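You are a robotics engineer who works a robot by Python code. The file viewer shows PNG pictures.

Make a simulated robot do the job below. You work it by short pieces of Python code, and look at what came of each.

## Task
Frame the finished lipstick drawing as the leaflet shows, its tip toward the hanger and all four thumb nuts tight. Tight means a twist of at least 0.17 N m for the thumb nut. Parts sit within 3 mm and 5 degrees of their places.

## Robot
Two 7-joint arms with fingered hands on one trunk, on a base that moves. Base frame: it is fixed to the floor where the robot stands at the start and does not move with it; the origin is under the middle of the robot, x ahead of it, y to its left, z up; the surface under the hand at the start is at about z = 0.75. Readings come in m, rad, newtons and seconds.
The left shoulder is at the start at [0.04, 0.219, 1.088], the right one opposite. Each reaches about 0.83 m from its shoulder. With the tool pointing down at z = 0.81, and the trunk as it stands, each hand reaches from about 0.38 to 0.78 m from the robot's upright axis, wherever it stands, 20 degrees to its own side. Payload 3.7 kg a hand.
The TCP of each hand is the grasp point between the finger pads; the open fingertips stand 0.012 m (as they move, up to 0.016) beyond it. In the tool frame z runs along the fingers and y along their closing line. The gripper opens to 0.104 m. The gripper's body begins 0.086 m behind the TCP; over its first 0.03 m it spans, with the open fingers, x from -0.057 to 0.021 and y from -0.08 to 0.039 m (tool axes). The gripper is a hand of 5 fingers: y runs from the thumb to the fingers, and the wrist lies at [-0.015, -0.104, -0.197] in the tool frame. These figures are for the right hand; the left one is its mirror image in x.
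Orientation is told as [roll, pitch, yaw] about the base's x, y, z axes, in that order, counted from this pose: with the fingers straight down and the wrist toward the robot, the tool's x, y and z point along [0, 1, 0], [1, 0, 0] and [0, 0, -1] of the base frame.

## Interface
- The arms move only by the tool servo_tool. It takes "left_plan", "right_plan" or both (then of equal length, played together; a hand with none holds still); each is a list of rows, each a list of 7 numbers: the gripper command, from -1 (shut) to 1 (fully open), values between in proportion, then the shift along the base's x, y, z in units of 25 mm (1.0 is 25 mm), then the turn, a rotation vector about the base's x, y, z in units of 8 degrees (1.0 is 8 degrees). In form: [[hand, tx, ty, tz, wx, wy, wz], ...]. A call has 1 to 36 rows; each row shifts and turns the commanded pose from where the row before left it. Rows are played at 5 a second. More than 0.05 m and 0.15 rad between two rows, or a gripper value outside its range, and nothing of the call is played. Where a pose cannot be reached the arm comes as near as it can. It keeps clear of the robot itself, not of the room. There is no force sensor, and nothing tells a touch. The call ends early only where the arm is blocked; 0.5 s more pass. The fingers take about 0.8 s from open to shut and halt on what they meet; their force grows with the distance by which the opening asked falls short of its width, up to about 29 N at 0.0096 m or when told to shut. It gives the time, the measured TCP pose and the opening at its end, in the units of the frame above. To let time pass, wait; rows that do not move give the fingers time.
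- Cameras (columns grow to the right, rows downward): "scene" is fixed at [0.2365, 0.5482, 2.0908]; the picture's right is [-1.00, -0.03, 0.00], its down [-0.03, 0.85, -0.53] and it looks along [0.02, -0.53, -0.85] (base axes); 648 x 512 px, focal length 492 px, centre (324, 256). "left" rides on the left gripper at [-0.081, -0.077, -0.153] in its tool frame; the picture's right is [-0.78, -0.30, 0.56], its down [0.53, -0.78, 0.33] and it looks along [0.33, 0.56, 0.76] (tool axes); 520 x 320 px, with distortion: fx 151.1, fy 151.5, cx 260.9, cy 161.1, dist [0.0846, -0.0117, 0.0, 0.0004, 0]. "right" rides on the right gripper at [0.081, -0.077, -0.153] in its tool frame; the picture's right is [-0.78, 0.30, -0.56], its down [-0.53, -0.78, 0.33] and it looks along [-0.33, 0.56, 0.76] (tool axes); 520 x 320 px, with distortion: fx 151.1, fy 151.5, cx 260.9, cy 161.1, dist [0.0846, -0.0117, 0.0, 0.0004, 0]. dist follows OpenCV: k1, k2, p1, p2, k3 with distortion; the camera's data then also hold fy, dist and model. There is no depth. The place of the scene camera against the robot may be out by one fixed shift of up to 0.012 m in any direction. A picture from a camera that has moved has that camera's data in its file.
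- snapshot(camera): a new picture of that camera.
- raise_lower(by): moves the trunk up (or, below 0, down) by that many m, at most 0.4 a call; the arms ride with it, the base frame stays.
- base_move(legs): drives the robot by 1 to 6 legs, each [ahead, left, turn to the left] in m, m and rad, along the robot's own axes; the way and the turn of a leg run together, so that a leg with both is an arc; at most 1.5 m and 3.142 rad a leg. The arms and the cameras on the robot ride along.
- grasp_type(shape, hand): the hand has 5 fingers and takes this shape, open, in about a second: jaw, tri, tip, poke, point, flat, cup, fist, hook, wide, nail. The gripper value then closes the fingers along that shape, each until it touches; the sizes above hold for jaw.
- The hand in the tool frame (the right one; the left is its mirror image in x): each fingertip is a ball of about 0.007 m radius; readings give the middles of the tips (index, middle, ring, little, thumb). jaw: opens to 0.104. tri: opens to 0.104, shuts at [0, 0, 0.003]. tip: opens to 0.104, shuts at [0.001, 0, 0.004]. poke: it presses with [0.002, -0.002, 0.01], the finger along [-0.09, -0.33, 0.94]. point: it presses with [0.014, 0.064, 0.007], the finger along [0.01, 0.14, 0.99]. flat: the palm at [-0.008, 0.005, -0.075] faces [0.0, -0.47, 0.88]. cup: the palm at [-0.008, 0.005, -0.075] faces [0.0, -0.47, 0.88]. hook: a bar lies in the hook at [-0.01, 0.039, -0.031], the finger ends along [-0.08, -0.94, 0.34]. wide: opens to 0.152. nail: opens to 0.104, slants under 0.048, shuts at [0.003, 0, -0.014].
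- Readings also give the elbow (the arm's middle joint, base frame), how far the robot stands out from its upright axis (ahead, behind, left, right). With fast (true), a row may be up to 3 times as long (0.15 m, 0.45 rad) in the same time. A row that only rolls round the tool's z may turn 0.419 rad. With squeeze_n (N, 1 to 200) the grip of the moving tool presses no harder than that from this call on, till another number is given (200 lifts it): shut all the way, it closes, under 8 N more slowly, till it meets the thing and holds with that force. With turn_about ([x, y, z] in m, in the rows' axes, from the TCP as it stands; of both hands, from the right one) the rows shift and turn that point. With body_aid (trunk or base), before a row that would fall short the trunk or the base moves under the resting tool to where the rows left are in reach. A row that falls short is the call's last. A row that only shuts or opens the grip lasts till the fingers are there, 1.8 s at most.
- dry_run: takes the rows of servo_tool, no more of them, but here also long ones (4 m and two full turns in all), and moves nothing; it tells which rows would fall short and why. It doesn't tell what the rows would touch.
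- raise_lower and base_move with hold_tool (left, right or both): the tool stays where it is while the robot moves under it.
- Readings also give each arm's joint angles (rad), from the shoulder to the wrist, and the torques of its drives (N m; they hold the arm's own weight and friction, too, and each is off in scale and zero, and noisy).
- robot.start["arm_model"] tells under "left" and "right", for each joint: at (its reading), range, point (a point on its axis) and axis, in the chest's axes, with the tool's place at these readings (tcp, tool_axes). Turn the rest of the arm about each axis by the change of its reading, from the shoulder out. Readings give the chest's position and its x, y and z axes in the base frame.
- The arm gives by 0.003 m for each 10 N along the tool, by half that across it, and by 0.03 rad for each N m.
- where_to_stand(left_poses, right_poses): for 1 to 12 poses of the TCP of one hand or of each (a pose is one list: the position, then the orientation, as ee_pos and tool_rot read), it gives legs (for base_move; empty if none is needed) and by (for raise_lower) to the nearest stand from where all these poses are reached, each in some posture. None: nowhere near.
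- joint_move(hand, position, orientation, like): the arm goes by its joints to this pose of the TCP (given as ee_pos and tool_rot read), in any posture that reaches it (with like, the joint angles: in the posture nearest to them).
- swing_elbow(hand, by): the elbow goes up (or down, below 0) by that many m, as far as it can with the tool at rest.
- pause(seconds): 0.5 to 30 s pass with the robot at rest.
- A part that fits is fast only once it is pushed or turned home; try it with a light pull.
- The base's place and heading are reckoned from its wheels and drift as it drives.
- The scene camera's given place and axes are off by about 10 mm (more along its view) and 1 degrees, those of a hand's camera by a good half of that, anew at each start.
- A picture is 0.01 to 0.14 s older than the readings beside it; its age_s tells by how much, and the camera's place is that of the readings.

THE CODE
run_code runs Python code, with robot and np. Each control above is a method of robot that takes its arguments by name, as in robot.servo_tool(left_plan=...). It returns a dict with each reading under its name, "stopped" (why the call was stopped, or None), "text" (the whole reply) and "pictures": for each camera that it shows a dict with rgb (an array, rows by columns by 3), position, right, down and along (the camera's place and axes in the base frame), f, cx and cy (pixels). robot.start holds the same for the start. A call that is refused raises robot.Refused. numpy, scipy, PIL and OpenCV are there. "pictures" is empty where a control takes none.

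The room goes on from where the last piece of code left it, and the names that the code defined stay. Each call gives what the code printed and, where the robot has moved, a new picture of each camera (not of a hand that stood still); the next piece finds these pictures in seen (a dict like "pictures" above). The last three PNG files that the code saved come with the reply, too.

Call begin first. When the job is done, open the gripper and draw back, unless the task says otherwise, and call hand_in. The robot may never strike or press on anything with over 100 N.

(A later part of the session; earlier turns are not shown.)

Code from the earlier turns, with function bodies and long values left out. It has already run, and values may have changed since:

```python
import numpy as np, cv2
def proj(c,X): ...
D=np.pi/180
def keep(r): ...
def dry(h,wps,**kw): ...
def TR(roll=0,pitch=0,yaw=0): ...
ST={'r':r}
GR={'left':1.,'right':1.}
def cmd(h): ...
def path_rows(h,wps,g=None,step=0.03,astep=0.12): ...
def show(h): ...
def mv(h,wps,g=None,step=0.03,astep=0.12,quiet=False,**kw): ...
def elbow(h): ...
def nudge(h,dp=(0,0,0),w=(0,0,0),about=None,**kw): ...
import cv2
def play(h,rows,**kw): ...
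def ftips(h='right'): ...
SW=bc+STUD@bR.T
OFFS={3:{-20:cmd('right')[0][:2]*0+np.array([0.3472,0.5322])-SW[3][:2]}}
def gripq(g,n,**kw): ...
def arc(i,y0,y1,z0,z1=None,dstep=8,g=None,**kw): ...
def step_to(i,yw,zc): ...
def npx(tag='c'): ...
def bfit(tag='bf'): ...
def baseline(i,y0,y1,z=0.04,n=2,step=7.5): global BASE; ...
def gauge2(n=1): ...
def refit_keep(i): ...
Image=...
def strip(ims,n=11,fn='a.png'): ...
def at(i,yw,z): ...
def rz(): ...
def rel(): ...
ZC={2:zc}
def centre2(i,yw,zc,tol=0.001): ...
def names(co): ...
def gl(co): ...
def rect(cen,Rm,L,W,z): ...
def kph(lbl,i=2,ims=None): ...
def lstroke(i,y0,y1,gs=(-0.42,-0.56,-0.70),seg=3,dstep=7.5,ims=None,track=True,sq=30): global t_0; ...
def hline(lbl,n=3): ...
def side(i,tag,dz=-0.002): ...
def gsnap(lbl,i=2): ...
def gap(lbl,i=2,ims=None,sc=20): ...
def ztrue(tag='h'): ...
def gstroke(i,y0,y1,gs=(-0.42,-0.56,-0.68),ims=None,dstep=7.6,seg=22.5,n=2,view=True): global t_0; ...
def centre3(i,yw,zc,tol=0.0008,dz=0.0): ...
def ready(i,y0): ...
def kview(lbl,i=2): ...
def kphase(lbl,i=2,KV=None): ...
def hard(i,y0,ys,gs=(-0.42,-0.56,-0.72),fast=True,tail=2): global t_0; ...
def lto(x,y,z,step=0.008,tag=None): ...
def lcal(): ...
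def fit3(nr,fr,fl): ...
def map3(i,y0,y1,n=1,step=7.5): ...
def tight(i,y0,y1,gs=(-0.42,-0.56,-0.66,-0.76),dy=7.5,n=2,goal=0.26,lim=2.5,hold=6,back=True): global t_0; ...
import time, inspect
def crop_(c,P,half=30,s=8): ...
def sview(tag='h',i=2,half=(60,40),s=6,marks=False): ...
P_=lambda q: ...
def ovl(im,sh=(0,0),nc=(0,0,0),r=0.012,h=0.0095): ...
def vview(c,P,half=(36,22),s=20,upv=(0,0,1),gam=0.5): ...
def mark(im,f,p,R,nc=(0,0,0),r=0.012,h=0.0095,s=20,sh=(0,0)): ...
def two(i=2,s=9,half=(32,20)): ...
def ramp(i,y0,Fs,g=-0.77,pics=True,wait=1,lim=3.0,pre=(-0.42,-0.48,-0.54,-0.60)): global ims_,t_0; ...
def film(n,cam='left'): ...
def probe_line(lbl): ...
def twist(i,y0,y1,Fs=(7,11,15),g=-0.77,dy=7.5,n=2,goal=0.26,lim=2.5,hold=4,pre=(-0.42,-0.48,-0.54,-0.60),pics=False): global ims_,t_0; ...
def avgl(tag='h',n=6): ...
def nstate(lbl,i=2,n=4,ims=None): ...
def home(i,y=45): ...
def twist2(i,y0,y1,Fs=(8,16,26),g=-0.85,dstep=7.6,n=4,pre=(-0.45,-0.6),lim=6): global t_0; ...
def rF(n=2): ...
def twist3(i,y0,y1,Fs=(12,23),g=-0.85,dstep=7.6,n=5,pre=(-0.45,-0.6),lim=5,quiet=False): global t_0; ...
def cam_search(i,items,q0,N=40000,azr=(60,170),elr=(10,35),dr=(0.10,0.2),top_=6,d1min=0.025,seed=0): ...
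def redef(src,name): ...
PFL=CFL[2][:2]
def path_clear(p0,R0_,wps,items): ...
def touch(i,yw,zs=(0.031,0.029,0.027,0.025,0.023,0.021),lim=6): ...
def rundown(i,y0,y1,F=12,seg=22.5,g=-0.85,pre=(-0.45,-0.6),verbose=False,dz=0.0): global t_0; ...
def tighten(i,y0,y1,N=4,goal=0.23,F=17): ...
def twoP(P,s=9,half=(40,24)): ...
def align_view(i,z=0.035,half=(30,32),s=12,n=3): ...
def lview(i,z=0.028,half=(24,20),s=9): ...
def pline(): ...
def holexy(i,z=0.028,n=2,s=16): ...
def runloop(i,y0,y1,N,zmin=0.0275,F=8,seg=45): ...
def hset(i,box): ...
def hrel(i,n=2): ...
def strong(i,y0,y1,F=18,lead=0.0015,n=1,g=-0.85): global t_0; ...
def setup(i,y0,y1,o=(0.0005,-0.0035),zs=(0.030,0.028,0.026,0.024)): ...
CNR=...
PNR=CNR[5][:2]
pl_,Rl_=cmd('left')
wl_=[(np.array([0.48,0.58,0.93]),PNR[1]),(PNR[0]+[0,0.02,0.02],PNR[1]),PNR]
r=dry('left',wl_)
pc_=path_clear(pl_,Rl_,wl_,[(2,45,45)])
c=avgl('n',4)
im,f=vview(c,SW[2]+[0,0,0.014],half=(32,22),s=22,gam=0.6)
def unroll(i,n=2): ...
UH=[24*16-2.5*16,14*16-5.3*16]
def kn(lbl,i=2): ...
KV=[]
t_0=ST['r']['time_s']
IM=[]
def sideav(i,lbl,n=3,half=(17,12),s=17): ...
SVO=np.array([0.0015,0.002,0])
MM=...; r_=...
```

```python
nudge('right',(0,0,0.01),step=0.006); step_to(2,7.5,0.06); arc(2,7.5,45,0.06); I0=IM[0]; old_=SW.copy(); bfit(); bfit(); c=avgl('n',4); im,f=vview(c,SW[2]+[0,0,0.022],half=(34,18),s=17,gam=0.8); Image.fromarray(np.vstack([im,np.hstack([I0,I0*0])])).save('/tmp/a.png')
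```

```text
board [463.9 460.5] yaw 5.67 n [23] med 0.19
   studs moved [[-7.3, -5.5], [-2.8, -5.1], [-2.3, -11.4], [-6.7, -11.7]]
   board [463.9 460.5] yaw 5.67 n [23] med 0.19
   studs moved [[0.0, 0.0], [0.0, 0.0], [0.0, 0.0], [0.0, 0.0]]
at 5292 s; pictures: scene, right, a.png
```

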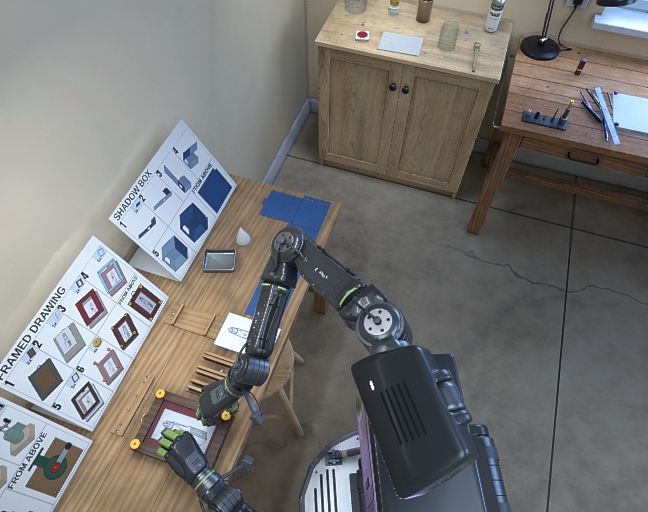

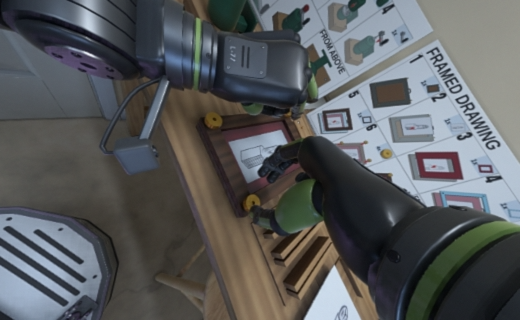

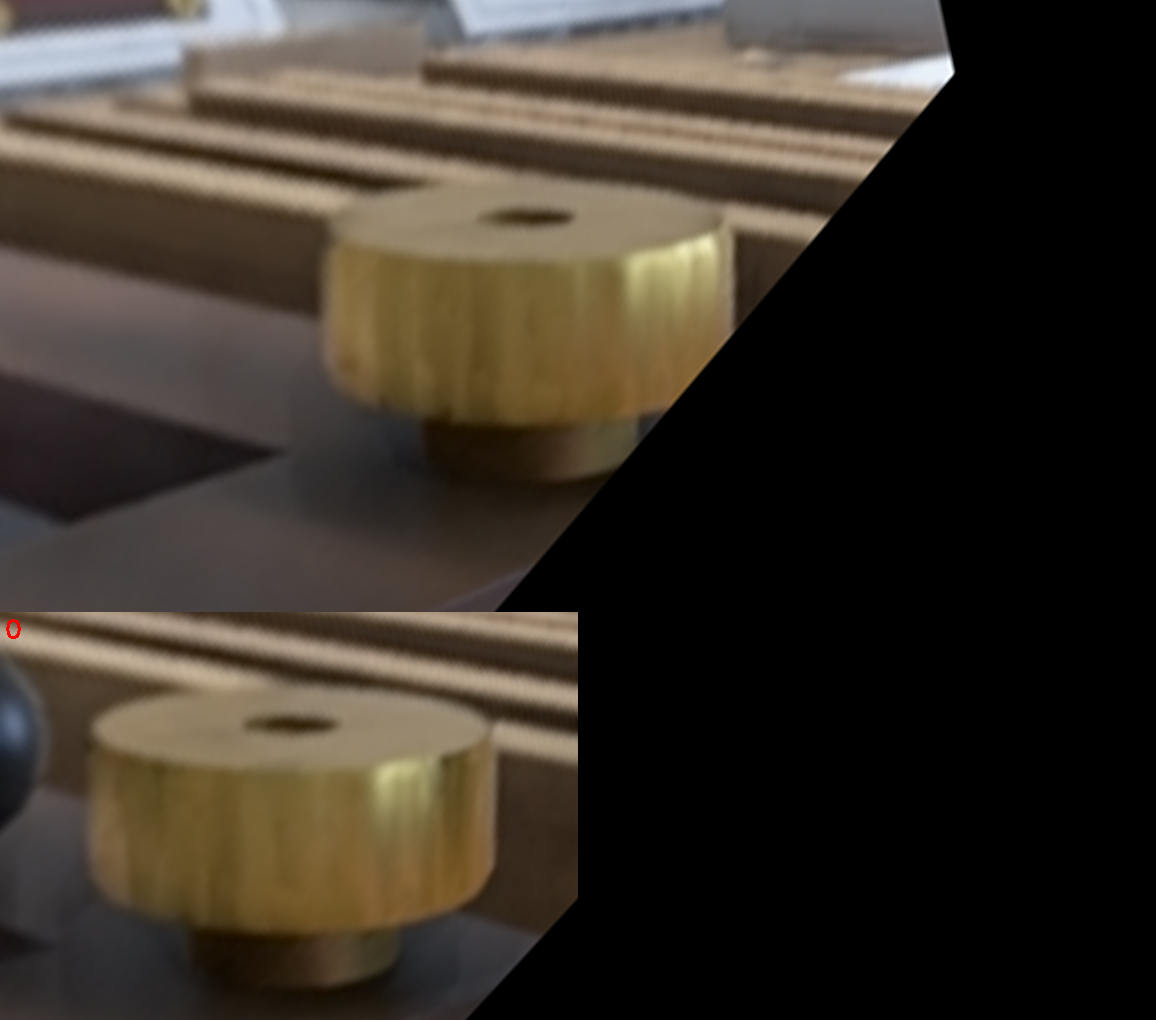

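```python
nudge('left',(-0.003,-0.012,0.006),step=0.004)
def nutfind(c,i):
    P=SW[i]+[0,0,0.022]; s=16; im,f=vview(c,P,half=(26,16),s=s,gam=1.0); F=im.astype(np.float32); yl=((F[...,1]>1.7*F[...,2])&(F[...,0]>F[...,1])&(F[...,1]>0.68*F[...,0])&(F[...,1]>30)).astype(np.uint8); yl=cv2.morphologyEx(yl,cv2.MORPH_OPEN,np.ones((41,41)))
    n_,lab,st,ce=cv2.connectedComponentsWithStats(yl); k=1+st[1:,4].argmax(); cx,cy=ce[k]; g=cv2.GaussianBlur(F[...,:2].mean(2),(0,0),2); d=cv2.morphologyEx(g,cv2.MORPH_CLOSE,np.ones((31,1)))-g; yy,xx=np.mgrid[:g.shape[0],:g.shape[1]]
    dd=cv2.GaussianBlur(d,(0,0),sigmaX=16,sigmaY=3)*(yy>cy-8.2*s)*(yy<cy-4.5*s)*(np.abs(xx-cx)<3.5*s); hy,hx=np.unravel_index(dd.argmax(),dd.shape)
    w=np.maximum(d-0.3*d[hy,hx],0)*(np.abs(yy-hy)<1.0*s)*(np.abs(xx-hx)<3.5*s); hx=(w*xx).sum()/w.sum(); hy=(w*yy).sum()/w.sum()
    dv=P-c['position']; dv/=np.linalg.norm(dv); a=np.cross(dv,[0,0,1.]); a/=np.linalg.norm(a); b=np.cross(dv,a); return P+a*(hx/s-26)/1000+b*(hy/s-16)/1000
def face(i,lbl,n=4):
    c=avgl('n',n); H=nutfind(c,i); rgb=np.asarray(c['rgb']).astype(np.float32); s=10; X,Y=np.meshgrid((np.arange(26*s)/s-13)/1000,(np.arange(26*s)/s-13)/1000)
    Q=H+np.stack([-Y,-X,0*X],2).reshape(-1,3); uv=proj(c,Q).astype(np.float32); t=cv2.remap(rgb,uv[:,0].reshape(X.shape),uv[:,1].reshape(X.shape),cv2.INTER_CUBIC); L_=np.log(np.clip(t[...,:2].mean(2),1,255)); m=(np.hypot(X,Y)<0.0105)&(np.hypot(X,Y)>0.004)
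    top_=np.clip(128+(L_-np.median(L_[m]))*2500,0,255).astype(np.uint8)
    az=np.degrees(np.arctan2(*(c['position']-H)[[1,0]])); A=np.linspace(80,200,720)*D; Z=np.linspace(-0.0005,-0.0095,130); Q=H+np.stack([0.0119*np.cos(A)[None]+0*Z[:,None],0.0119*np.sin(A)[None]+0*Z[:,None],Z[:,None]+0*A[None]],2).reshape(-1,3); uv=proj(c,Q).astype(np.float32)
    u=cv2.remap(rgb,uv[:,0].reshape(130,720),uv[:,1].reshape(130,720),cv2.INTER_CUBIC); L2=np.log(np.clip(u[...,:2].mean(2),1,255)+3); L2=L2-cv2.GaussianBlur(L2,(0,0),sigmaX=25,sigmaY=12); band=np.vstack([np.clip(u*1.5,0,255),np.repeat(np.clip(128+L2*1500,0,255)[...,None],3,2)]).astype(np.uint8)
    o=np.hstack([np.repeat(top_[...,None],3,2),band]); o=np.ascontiguousarray(o); cv2.putText(o,lbl,(3,20),cv2.FONT_HERSHEY_SIMPLEX,0.7,(255,0,0),2)
    for a_ in range(80,201,10): cv2.line(o,(260+(a_-80)*6,0),(260+(a_-80)*6,8),(0,255,255),1)
    print('   face',lbl,'H',np.round((H-SW[i])*1000,1),'az %.1f'%az); return o
FI=[face(2,'now',8)]; Image.fromarray(FI[0]).resize((1470,390)).save('/tmp/a.png')
```

```text
face now H [ 2.5  0.2 27.3] az 140.9
at 5294 s; pictures: scene, left, a.png
```

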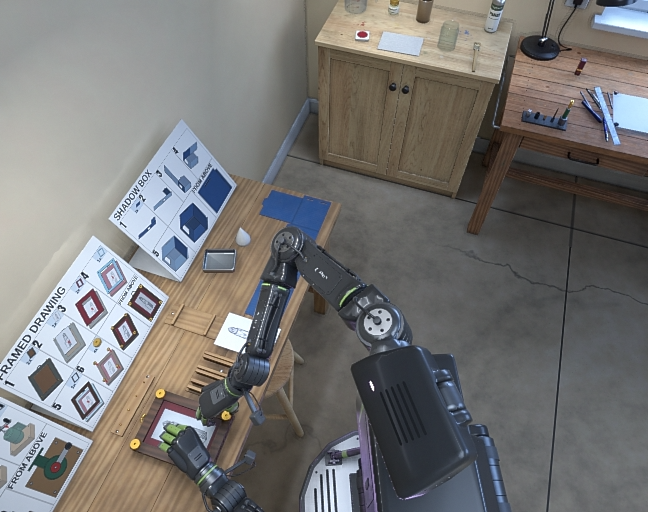

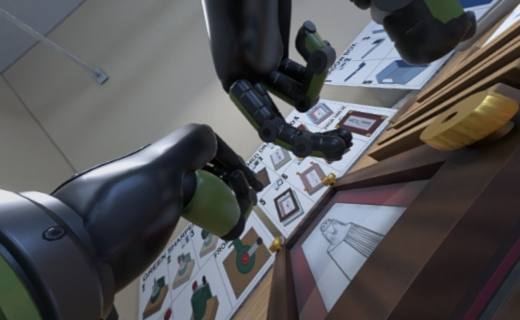

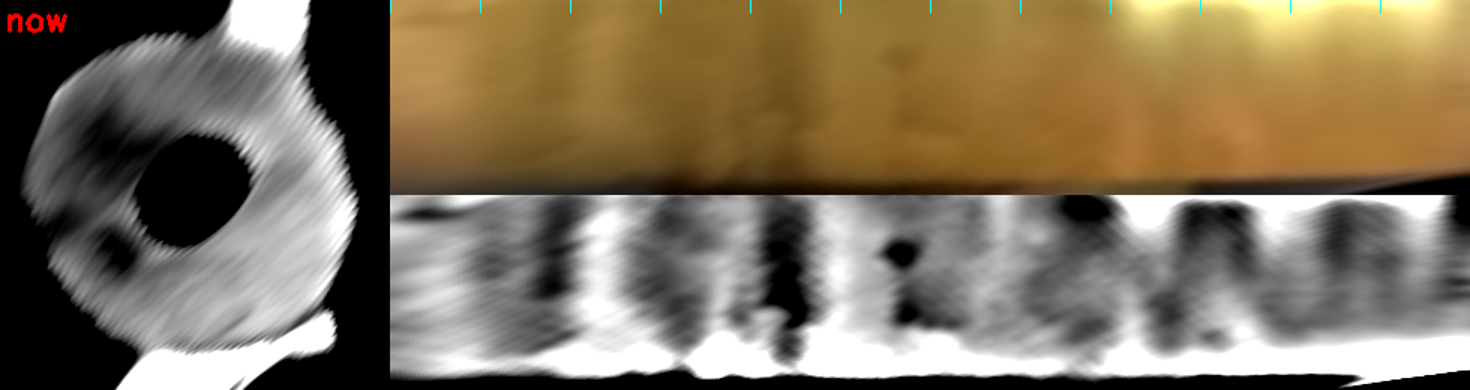

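```python
for y_ in OFFS[2]: OFFS[2][y_]=OFFS[2][y_]-OFFS[2][45.0]*0
o45=OFFS[2][45.0].copy()
for y_ in OFFS[2]: OFFS[2][y_]=OFFS[2][y_]-o45+np.array([-0.0003,-0.0039])
SV=False; NPX=np.array([1.2,1.5]); ZC[2]=0.0283; mv('right',[at(2,45,0.06)],step=0.008,quiet=True); ready(2,45); FI=[face(2,'start')]
for y1 in (30,22.5,15):
    r_=strong(2,45,y1,F=21,lead=0.0,n=3)
    if r_[0]=='lost': break
    ready(2,45); FI.append(face(2,'%.0f: %.2f'%(45-y1,np.mean(r_[1]) if r_[1] else 0)))
Image.fromarray(np.vstack(FI)).save('/tmp/a.png')
```

```text
face start H [ 2.8  0.8 27. ] az 141.2
end shut [2.4 2.2] Mz -0.02 th -0.3| Mz 0.00 th -4.0 nut [3.5 1.6] ix [ 9. 14.] mid [-10.  11.] F [-1.  1. -5.]| Mz 0.03 th -1.5 nut [3.6 1.2] ix [ 9. 14.] mid [-8. 11.] F [-0.  2. -2.]| Mz 0.08 th -2.0 nut [4.2 1.5] ix [ 9. 15.] mid [-9. 10.] F [ 1.  3. -3.]| open Mz -0.01
   face 15: 0.04 H [ 2.9  0.9 27. ] az 141.2
end shut [1.1 2.7] Mz -0.01 th -0.3| Mz 0.05 th -6.0 nut [0.2 1.4] ix [10. 14.] mid [-8. 16.] F [-0. -3. -3.]| Mz 0.07 th -3.1 nut [2.2 2.1] ix [10. 16.] mid [-8. 12.] F [ 1. -1. -2.]| Mz 0.08 th -1.1 nut [3.7 2. ] ix [ 8. 15.] mid [-8. 12.] F [ 1.  1. -2.]| open Mz -0.02
   face 22: 0.07 H [ 3.2  1.5 26.5] az 141.3
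end shut [2.7 1.8] Mz 0.00 th -0.2| Mz 0.09 th -5.0 nut [4.2 1.4] ix [ 8. 15.] mid [-9. 12.] F [-1. -1. -3.]| Mz -0.00 th -5.2 nut [4.2 1.7] ix [10. 16.] mid [-9. 12.] F [-0.  1. -2.]| Mz 0.12 th -2.5 nut [4.5 1.7] ix [ 9. 16.] mid [-9. 11.] F [-1. -0. -3.]| open Mz 0.05
   face 30: 0.07 H [ 3.2  1.5 26.4] az 141.3
at 5338 s; pictures: scene, right, a.png
```

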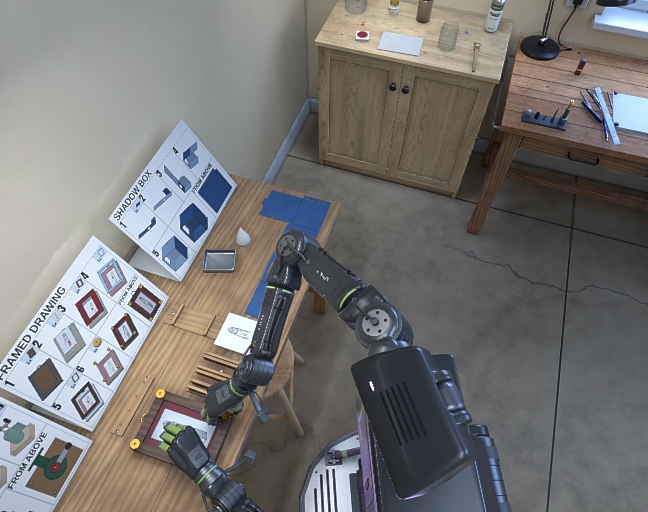

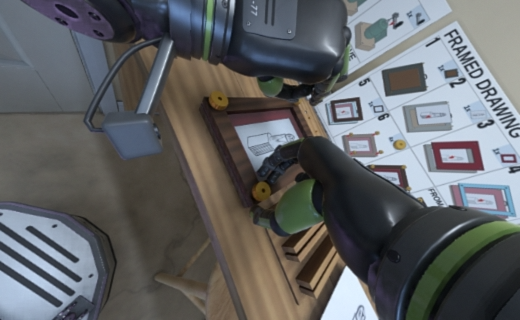

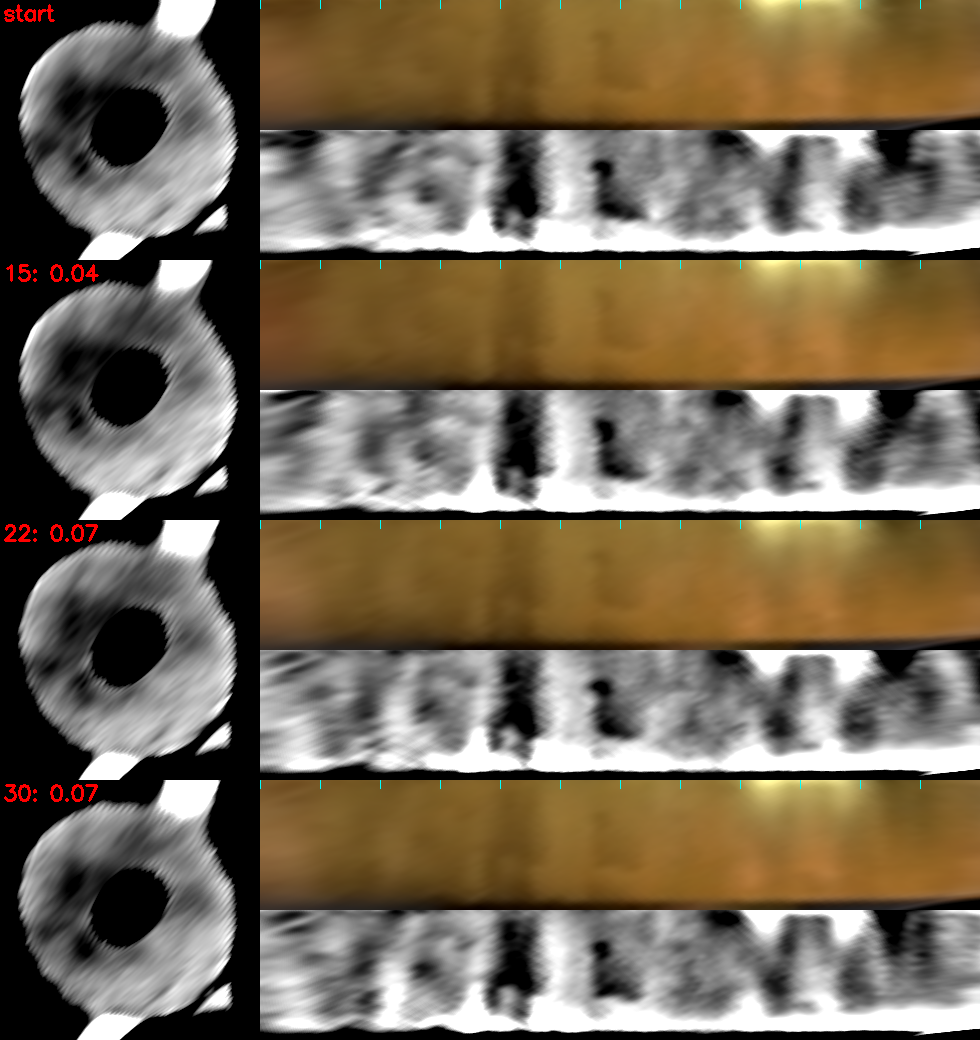

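```python
def slowload(i,y0,y1,F=24,first=22.5,goal=0.23,N=9,xt=1.5,g=-0.85):
    global t_0
    n0=ready(i,y0); t_0=ST['r']['time_s']; z0=rz()
    for g_ in (-0.45,-0.6): gripq(g_,1,squeeze_n=3)
    for F_ in (11,F): gripq(g,1,squeeze_n=F_)
    n1=npx()[0]; T_=ftips()*1000; why='end'; M=[]; y=y0; dx=0.0; print('   shut',np.round(n1,1),'Mz %.2f'%gauge2()[5])
    if np.hypot(*(n1-n0))>3.5 or rz()>z0+0.0035: why='badgrip'
    for k in range(N if why=='end' else 0):
        dy=first if k==0 else (7.5 if T_[4,0]>-3 else 3.75 if T_[4,0]>-5 else 0); y2=max(y-dy,y1); ddx=1.0 if k==0 else float(np.clip(0.5*(n1[0]-xt),-1,1.2))
        if y2<y or abs(ddx)>0.5:
            m=max(1,int(np.ceil((y-y2)/7.6))); wp=[]
            for j in range(1,m+1): p_,R_=at(i,y+(y2-y)*j/m,ZC[i]); wp.append((p_+R_@[(dx+ddx*j/m)/1000,0,0],R_))
            play('right',path_rows('right',wp,GR['right'],0.03,0.149)); dx+=ddx
        else: keep(robot.pause(seconds=0.5))
        y=y2; T_=ftips()*1000; w=gauge2(); n1=npx()[0]; M.append(w[5]); print('   t %.1f y %.0f dx %.1f Mz %.2f th %.1f nut %s ix %s mid %s F %s'%(ST['r']['time_s']-t_0,y,dx,w[5],T_[4,0],np.round(n1,1),np.round(T_[0,:2]),np.round(T_[1,:2]),np.round(w[:3])))
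        if n1[0]>6 or n1[0]<-3 or rz()>z0+0.0035 or ST['r']['stopped'] or T_[4,0]>1.5: why='drift'; break
        if len(M)>2 and np.mean(M[-3:])>goal: why='goal'; break
    if np.hypot(*(n1-n0))>9 or T_[0,1]-T_[4,1]<20: why='lost'; nudge('right',(0,0,0.025),step=0.01)
    rel(); print(why,np.round(M,2),'open Mz %.2f'%gauge2(2)[5]); return why,M
ZC[2]=0.0275; r_=slowload(2,45,0)
if r_[0]!='lost': ready(2,45); FI.append(face(2,'slow')); Image.fromarray(np.vstack(FI[-2:])).save('/tmp/a.png')
```

```text
shut [5.1 4.1] Mz 0.11
badgrip [] open Mz 0.06
   face slow H [ 5.1  4.3 25.5] az 143.1
at 5352 s; pictures: scene, right, a.png
```

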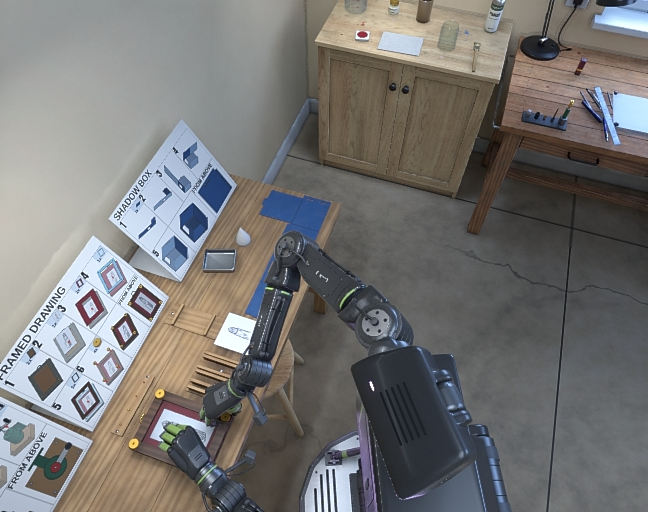

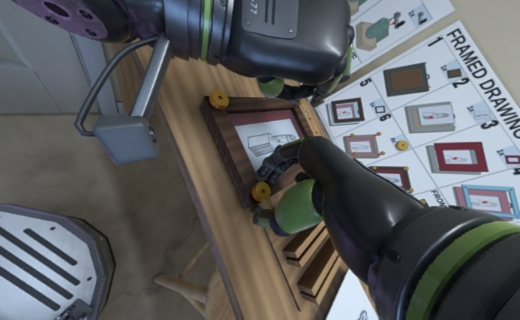

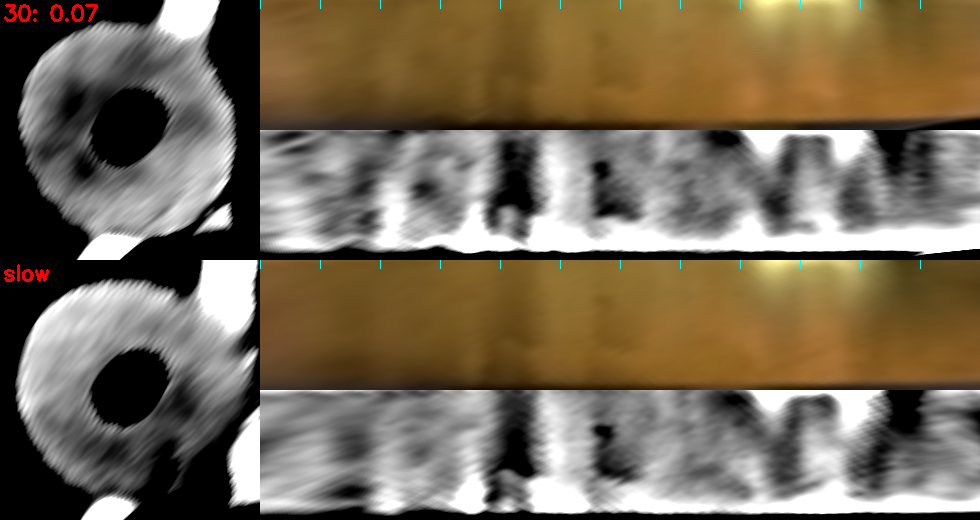

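```python
ZC[2]=0.0287; r_=slowload(2,45,0)
if r_[0]!='lost': ready(2,45); FI.append(face(2,'slow2')); Image.fromarray(np.vstack(FI[-2:])).save('/tmp/a.png')
```

```text
shut [1.1 1.7] Mz -0.02
   t 5.1 y 22 dx 1.0 Mz 0.07 th -1.1 nut [5.4 0.4] ix [ 9. 12.] mid [-10.   6.] F [ 2.  0. -3.]
   t 5.8 y 15 dx 2.2 Mz 0.13 th -4.4 nut [ 7.6 -1. ] ix [10. 12.] mid [-9.  4.] F [4. 3. 4.]
drift [0.07 0.13] open Mz 0.04
   face slow2 H [ 6.4  6.1 25. ] az 144.5
at 5366 s; pictures: scene, a.png
```

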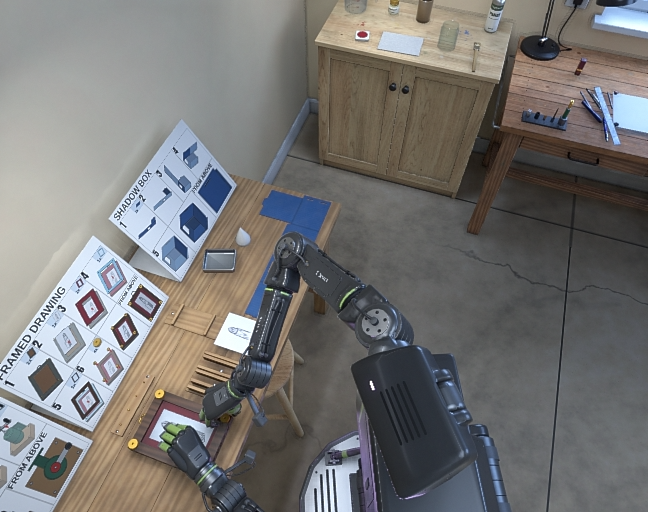

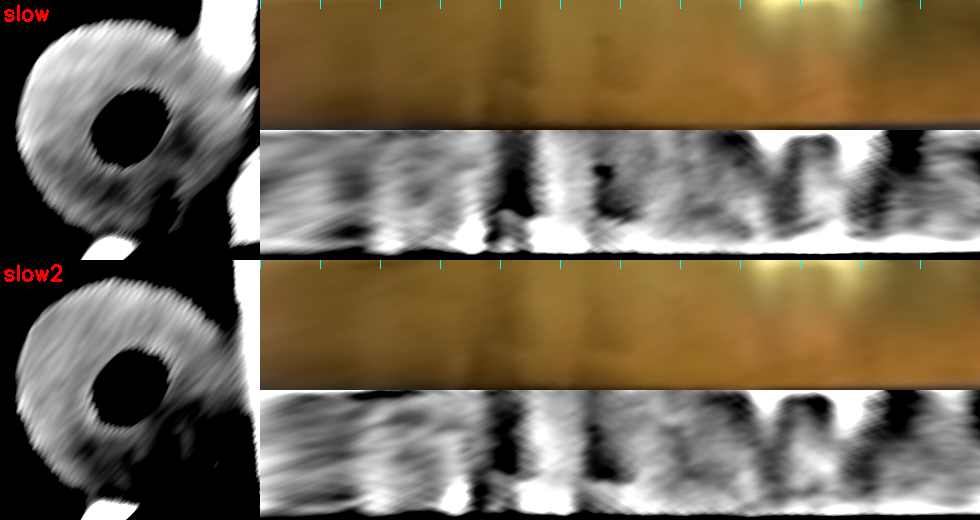

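```python
step_to(2,45,0.034); step_to(2,45,0.042); baseline(2,60,-7.5,z=0.042,n=2); arc(2,-7.5,67.5,0.042); step_to(2,60,0.042); step_to(2,60,0.035); map3(2,60,-7.5,2)
def griptest(i,yw,F=18):
    n0=ready(i,yw)
    for g_ in (-0.45,-0.6): gripq(g_,1,squeeze_n=3)
    for F_ in (9,F): gripq(-0.85,1,squeeze_n=F_)
    keep(robot.pause(seconds=0.5)); T_=ftips()*1000; n1=npx()[0]; w=gauge2(); c_=n1-[1.0,1.0]
    print('yaw %.1f nut %s -> %s ix %s mid %s th %s  dist %s F %s'%(yw,np.round(n0,1),np.round(n1,1),np.round(T_[0,:2],1),np.round(T_[1,:2],1),np.round(T_[4,:2],1),np.round(np.linalg.norm(T_[[0,1,4],:2]-c_,axis=1),1),np.round(w[:3]))); rel()
NPX=np.array([0.8,1.5])
for yw in (60,52.5,45,37.5,30): griptest(2,yw)
```

```text
baseline sd [0.371 0.39  0.301 0.304 0.061 0.071 0.05 ]
e [[0.1, 0.1, -1.1, -2.1, -1.2, -1.1, -1.3, -1.4, -1.2, -1.0], [0.4, -0.1, -0.6, 0.6, 0.7, -0.3, -0.2, 0.1, -0.1, 1.2]] read [26.5, 26.4, 26.6, 26.7, 26.9, 27.0, 27.1, 25.3, 25.3, 26.3]
e [[0.2, -0.3, 0.3, 0.6, 0.9, -0.3, 0.6, 0.1, 0.0, 0.0], [-0.9, -0.9, -1.2, -1.7, -0.5, 0.2, -0.0, -0.3, -0.2, -1.2]] read [25.9, 25.7, 26.1, 26.1, 26.2, 25.3, 25.7, 25.7, 25.7, 26.3]
{60.0: [2.0, 1.7], 52.5: [1.7, 1.4], 45.0: [1.0, 1.3], 37.5: [0.9, 1.5], 30.0: [0.9, 1.3], 22.5: [1.3, 0.9], 15.0: [1.0, 0.7], 7.5: [0.9, 0.5], 0.0: [1.0, 0.8], -7.5: [1.1, 0.8]}
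yaw 60.0 nut [0.7 1.2] -> [4.2 0.5] ix [ 9.5 11.5] mid [-8.7 10.4] th [ -1.8 -14. ]  dist [13.6 16.2 14.4] F [ 2. -1.  1.]
yaw 52.5 nut [1.  1.5] -> [1.7 0.9] ix [ 9.7 13.2] mid [-10.1  11.5] th [  0.8 -17. ]  dist [16.  15.8 16.9] F [-1.  1.  0.]
yaw 45.0 nut [0.4 1.2] -> [0.7 3.5] ix [ 9.6 14.8] mid [-9.  13.5] th [ -0.1 -15.4]  dist [15.8 14.  17.9] F [-0.  2. -0.]
yaw 37.5 nut [1.6 1.6] -> [1.6 2.5] ix [ 8.1 14.1] mid [-10.   12.5] th [ -0.3 -14.1]  dist [14.7 15.3 15.6] F [0. 2. 1.]
yaw 30.0 nut [1.  1.8] -> [1.  1.6] ix [ 8.4 15.3] mid [-8.6 13.5] th [ -1.1 -16.9]  dist [16.9 15.5 17.5] F [1. 1. 1.]
at 5461 s; pictures: scene, right
```

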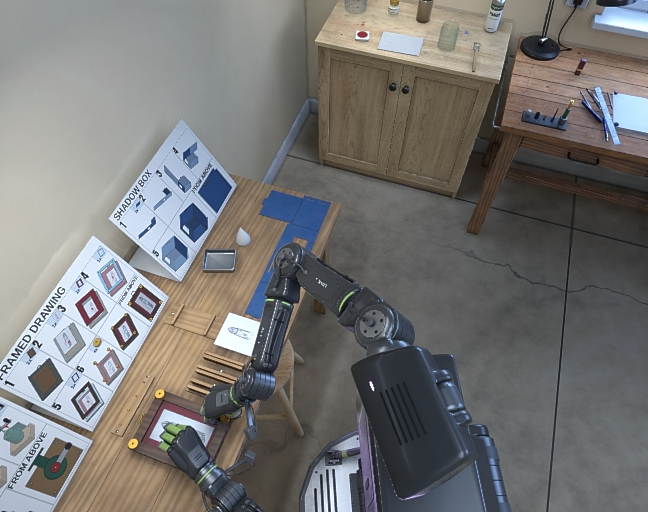

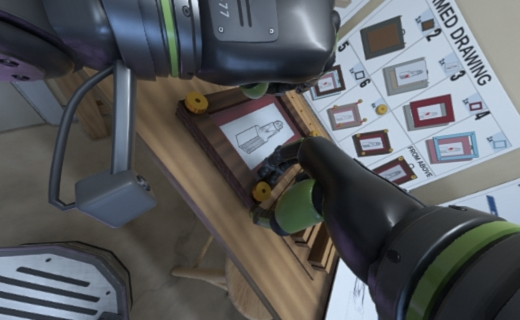

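```python
ZC[2]=0.0305; ready(2,30); print(rz()*1000); SVO=np.array([0.006,0.006,0]); I1=sideav(2,'open',half=(34,16),s=12); ready(2,45); FI=[face(2,'before')]
r_=strong(2,30,-7.5,F=16,lead=0.001,n=2); print(rz()*1000)
if r_[0]!='lost': ready(2,45); FI.append(face(2,'after'))
Image.fromarray(np.vstack(FI)).save('/tmp/a.png'); Image.fromarray(I1).save('/tmp/b.png')
```

```text
28.071427571245145
   face before H [ 6.1  5.6 25.3] az 144.2
end shut [0.2 2.6] Mz -0.01 th 1.0| Mz 0.32 th -4.4 nut [-2.   3.1] ix [10. 13.] mid [-9. 18.] F [-3.  0. -3.]| Mz 0.11 th -4.0 nut [-2.3  3.8] ix [ 9. 15.] mid [-9. 18.] F [-2. -0. -3.]| open Mz -0.01
28.871427571245167
   face after H [ 5.7  4.6 26.4] az 143.7
at 5484 s; pictures: scene, right, a.png, b.png
```

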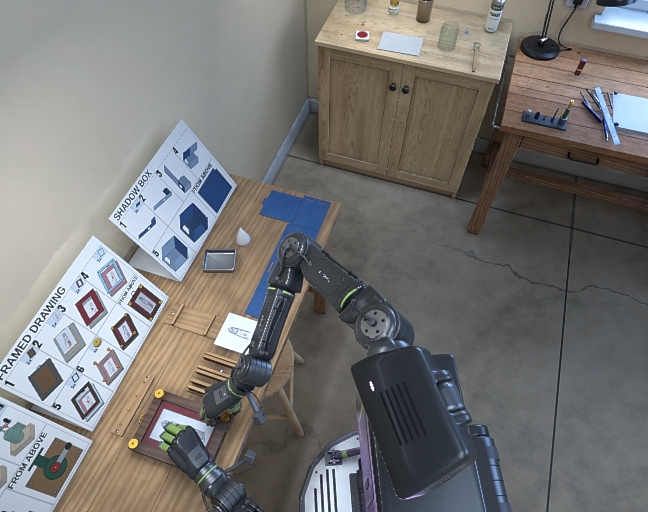

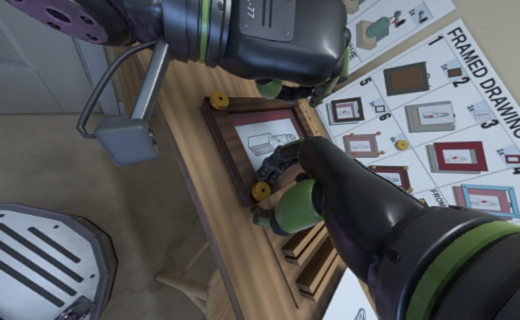

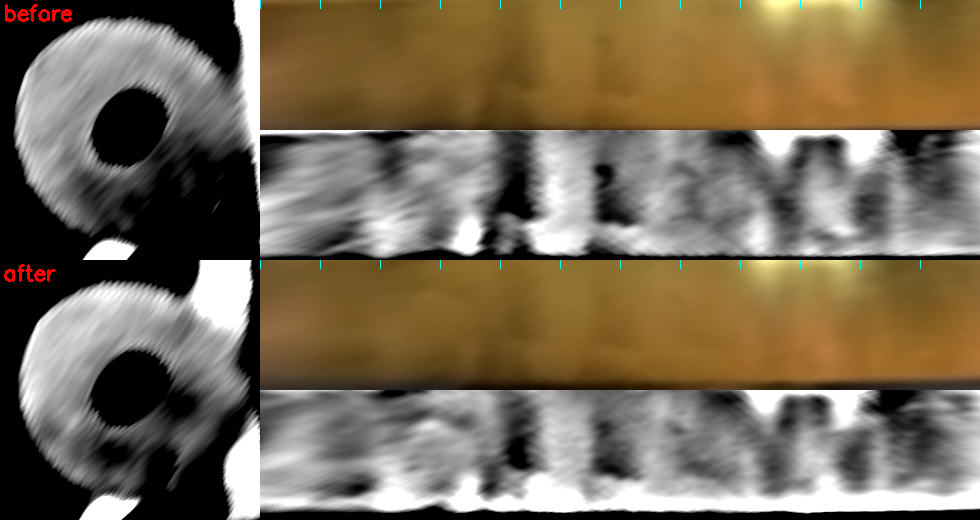

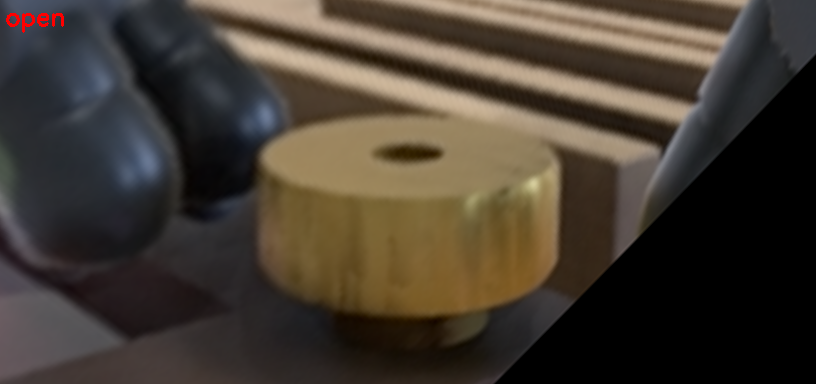

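```python
MM=[]; FI=FI[-1:]
for k in range(3):
    r_=strong(2,30,-7.5,F=16,lead=0.0005,n=1); MM+=r_[1]
    if r_[0]=='lost': break
    ready(2,45); FI.append(face(2,'%.2f'%(r_[1][0] if r_[1] else 0)))
    if len(MM)>=2 and np.mean(MM)>0.23: break
print(np.round(MM,2)); Image.fromarray(np.vstack(FI)).save('/tmp/a.png')
```

```text
end shut [1.  2.2] Mz 0.02 th -0.2| Mz 0.18 th -4.5 nut [0.6 2.4] ix [ 9. 14.] mid [-8. 16.] F [-4.  1. -2.]| open Mz 0.02
   face 0.18 H [ 5.5  4.1 26.7] az 143.4
end shut [0.4 3.2] Mz -0.02 th 0.0| Mz 0.29 th -4.2 nut [-1.1  2.8] ix [ 9. 13.] mid [-9. 17.] F [-4. -1. -1.]| open Mz -0.01
   face 0.29 H [ 4.5  2.6 27.4] az 142.5
[0.18 0.29]
at 5512 s; pictures: scene, right, a.png
```

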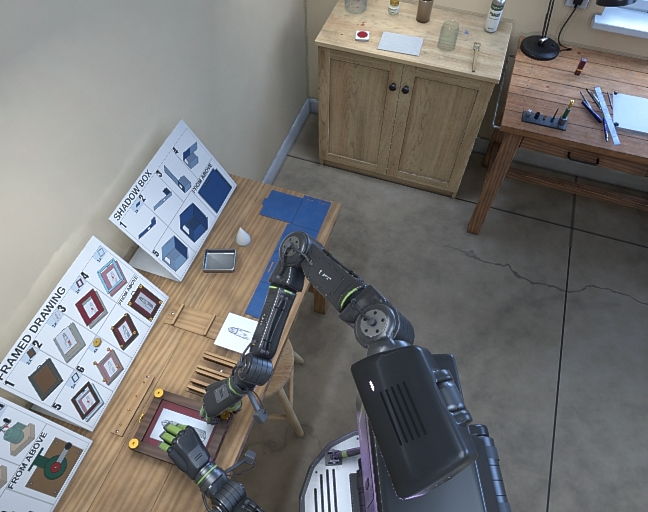

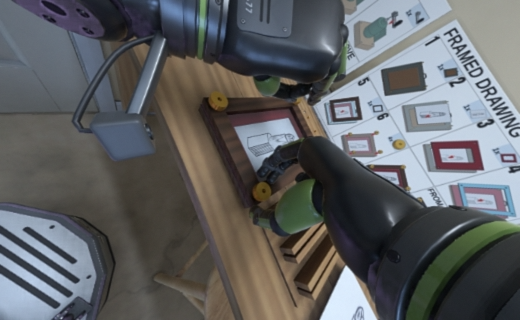

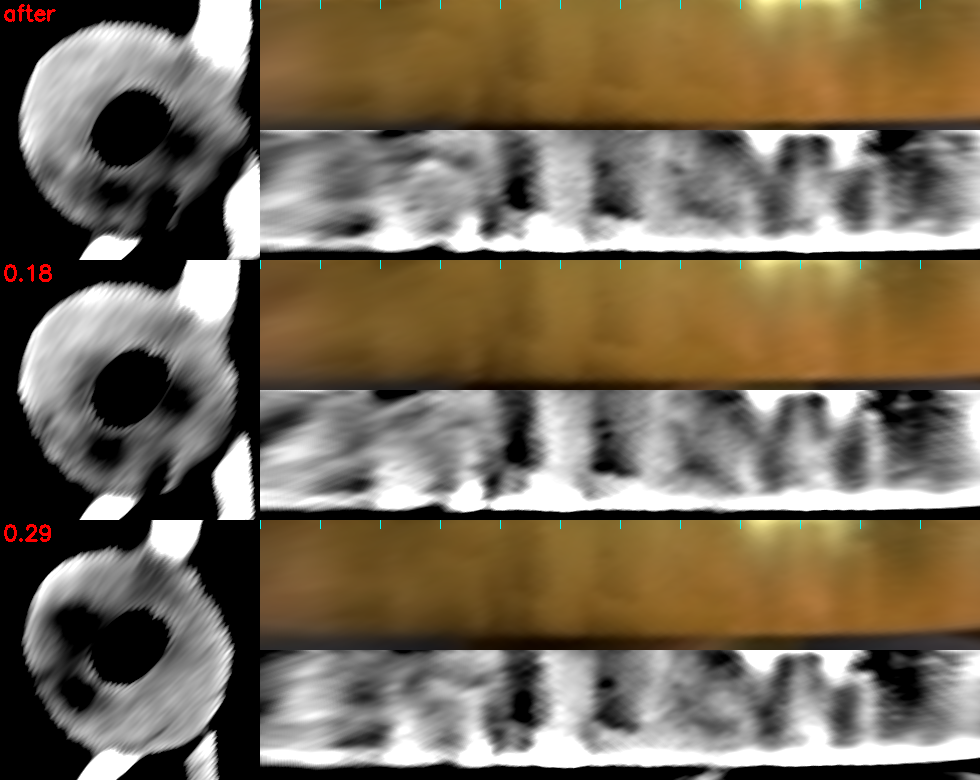

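```python
step_to(2,45,0.036); mv('right',[at(2,45,0.065),(np.array([0.40,0.30,0.86]),TR(0,0,45))],step=0.012,astep=0.1,quiet=True)
pl_,Rl_=cmd('left'); wl_=[(pl_+[0,0.02,0.03],Rl_),(np.array([0.48,0.58,0.93]),Rl_),PFL]; r=dry('left',wl_); pc_=path_clear(pl_,Rl_,wl_,[(2,45,45)]); print(r[:30],pc_); assert 'every row' in r and pc_[1]>0.018
mv('left',wl_,step=0.015,astep=0.1,quiet=True); print(elbow('left')); bfit(); bfit(); print(SW)
_s=inspect.getsource(setup).replace("+1.3)/1000","+2.3)/1000"); redef(_s,'setup'); setup(3,45,0,zs=(0.032,0.030,0.028,0.026,0.024))
```

```text
every row is in reach
left fin [0.047 0.025]
[0.0542 0.748  1.0151]
   board [468.7 460.5] yaw 5.85 n [46] med 0.26
   studs moved [[4.5, 0.2], [4.9, 0.3], [5.0, -0.3], [4.6, -0.4]]
   board [468.7 460.5] yaw 5.84 n [46] med 0.26
   studs moved [[0.0, -0.0], [-0.0, -0.0], [-0.0, 0.0], [0.0, 0.0]]
[[0.557  0.5374 0.7661]
 [0.5707 0.4031 0.7661]
 [0.3803 0.3836 0.7661]
 [0.3666 0.5179 0.7661]]
baseline sd [0.398 0.381 0.335 0.269 0.054 0.058 0.049]
   cmd 32.0 read 30.3 F [0.4 0.6 1.3] tipz [3.4 5.1 3.1]
   cmd 30.0 read 27.8 F [0.4 0.5 0.7] tipz [3.4 5.1 3.1]
   cmd 28.0 read 25.8 F [ 0.6 -0.3  1.7] tipz [3.4 5.1 3.1]
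   cmd 26.0 read 25.6 F [ 0.8 -1.   2.8] tipz [3.4 5.1 3.1]
   cmd 24.0 read 26.3 F [ 0.7 -1.3  6.7] tipz [3.4 3.7 3.1]
ZC 0.02950504224046596
e [[0.3, -0.1, 0.8, 1.5, 1.6, 0.6, 1.0], [-0.8, 0.5, -0.9, -0.6, -1.4, -0.1, 0.1]] read [29.0, 29.4, 27.6, 26.1, 27.3, 27.7, 27.6]
e [[0.4, 0.1, 0.3, -1.5, -1.7, -0.5, -0.6], [-0.1, 1.0, 1.0, 2.4, 1.7, 1.2, 1.0]] read [27.5, 27.2, 27.3, 27.2, 27.3, 27.8, 27.8]
{45.0: [-1.5, -4.9], 37.5: [-1.3, -5.1], 30.0: [-1.3, -4.5], 22.5: [-1.1, -5.0], 15.0: [-1.3, -4.7], 7.5: [-1.3, -4.7], 0.0: [-1.3, -4.4]}
at 5568 s; pictures: scene, right, left
```

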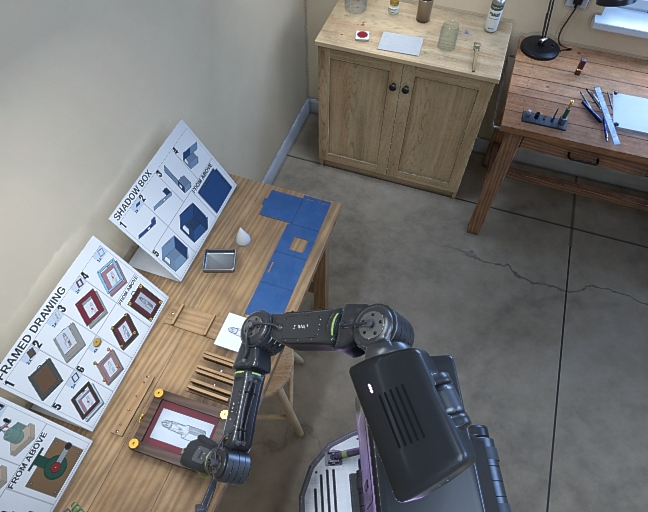

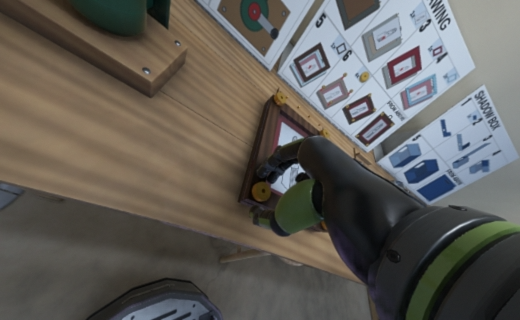

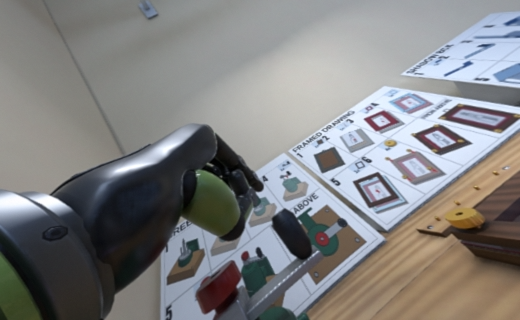

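```python
ZC[3]=0.030
def confirm(i,y0,y1,F=16.5,N=4,goal=0.24,lead=0.0005):
    MM=[]
    for k in range(N):
        r_=strong(i,y0,y1,F=F,lead=lead,n=1); MM+=r_[1]; print('      read %.1f'%(rz()*1000))
        if r_[0]=='lost' or (len(MM)>=2 and np.mean(MM[-3:])>goal): break
    print(np.round(MM,2)); return r_[0],MM
confirm(3,45,3.75)
```

```text
end shut [1.4 2.9] Mz 0.07 th 0.3| Mz 0.10 th -3.3 nut [-0.  3.] ix [10. 14.] mid [-10.  15.] F [-1.  1.  0.]| open Mz 0.08
      read 26.2
end shut [0.7 2.4] Mz -0.00 th -0.9| Mz 0.23 th -3.9 nut [-2.5  2.8] ix [ 9. 12.] mid [-9. 17.] F [-3. -1. -1.]| open Mz 0.06
      read 27.8
end shut [2.  2.1] Mz -0.03 th -0.1| Mz 0.15 th -2.8 nut [0.6 2.1] ix [ 8. 14.] mid [-9. 15.] F [-2.  0. -1.]| open Mz 0.03
      read 28.0
end shut [1.1 2.5] Mz 0.05 th 0.8| Mz 0.23 th -3.3 nut [1.1 2.4] ix [ 9. 14.] mid [-9. 16.] F [-3.  1. -0.]| open Mz 0.02
      read 26.4
[0.1  0.23 0.15 0.23]
at 5617 s; pictures: scene, right
```

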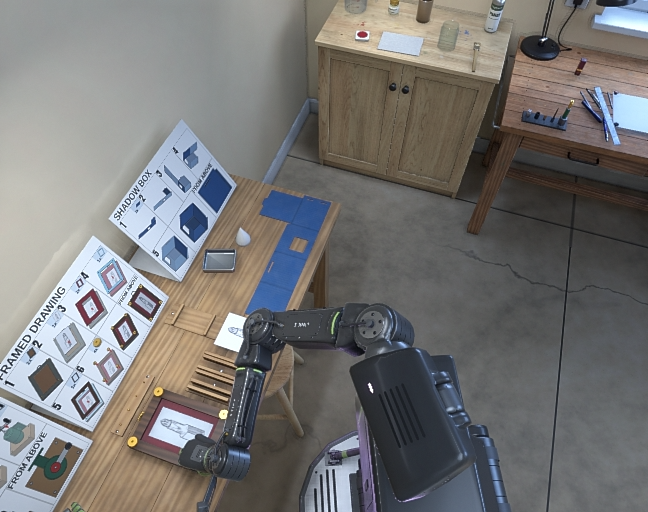

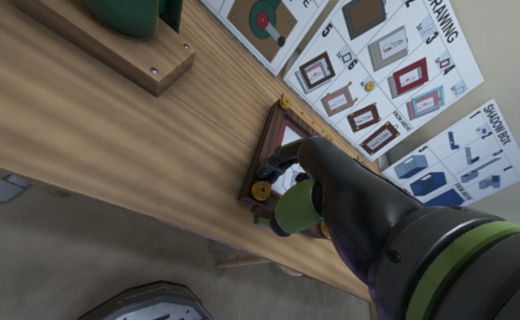

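```python
step_to(3,3.75,0.036); step_to(3,3.75,0.06); refit_keep(3)
CNL=cam_search(3,[(3,-7.5,45)],np.array([0.7,0.25,-0.9,0.9,-0.1,0.8,0.4]),N=70000,azr=(85,170),elr=(8,26),dr=(0.10,0.2),top_=8,sw=0.6,d1min=0.022)
```

```text
board [471.5 459.7] yaw 4.71 n [33] med 0.11
   studs moved [[4.3, -2.5], [1.7, -2.8], [1.3, 1.0], [4.0, 1.2]]
cands 27
0 [0.375 0.679 0.807] clear 0.024 0.022 mg 40 az 165 el 16 d 0.139 res 1.96 rot 43 cam [0.242 0.554 0.834] [-0.02 -0.05 -0.21  1.6  -0.36 -0.06  0.24] [-0.12  0.56  0.87]
1 [0.341 0.687 0.848] clear 0.029 0.055 mg 32 az 161 el 10 d 0.190 res 1.65 rot 33 cam [0.193 0.579 0.83 ] [-0.06  0.22 -0.34  1.67  0.33  0.22 -0.32] [-0.17  0.63  0.88]
2 [0.371 0.68  0.853] clear 0.023 0.025 mg 48 az 153 el 13 d 0.191 res 1.55 rot 23 cam [0.205 0.602 0.841] [ 0.12  0.38 -0.5   1.58  0.15  0.22  0.07] [-0.14  0.69  0.89]
3 [0.33  0.684 0.827] clear 0.029 0.067 mg 26 az 169 el 24 d 0.179 res 1.50 rot 48 cam [0.21  0.551 0.868] [-0.1   0.15 -0.37  1.81 -0.96 -0.33  1.1 ] [-0.17  0.6   0.87]
4 [0.346 0.694 0.822] clear 0.038 0.051 mg 27 az 159 el 23 d 0.187 res 1.43 rot 42 cam [0.21 0.58 0.87] [-0.02  0.21 -0.34  1.76 -0.36 -0.23  0.6 ] [-0.16  0.63  0.87]
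5 [0.366 0.697 0.813] clear 0.038 0.031 mg 44 az 152 el 19 d 0.185 res 1.39 rot 37 cam [0.216 0.6   0.857] [ 0.16  0.4  -0.53  1.67 -0.13 -0.25  0.43] [-0.14  0.7   0.9 ]
6 [0.339 0.69  0.807] clear 0.039 0.057 mg 59 az 162 el 17 d 0.184 res 1.39 rot 42 cam [0.204 0.573 0.851] [-0.05  0.2  -0.34  1.74 -0.42 -0.22  0.55] [-0.16  0.62  0.87]
7 [0.364 0.7   0.809] clear 0.058 0.033 mg 42 az 150 el 18 d 0.196 res 1.35 rot 34 cam [0.209 0.612 0.857] [ 0.11  0.37 -0.46  1.6   0.09 -0.05  0.38] [-0.14  0.69  0.89]
at 5618 s; pictures: scene, right
```

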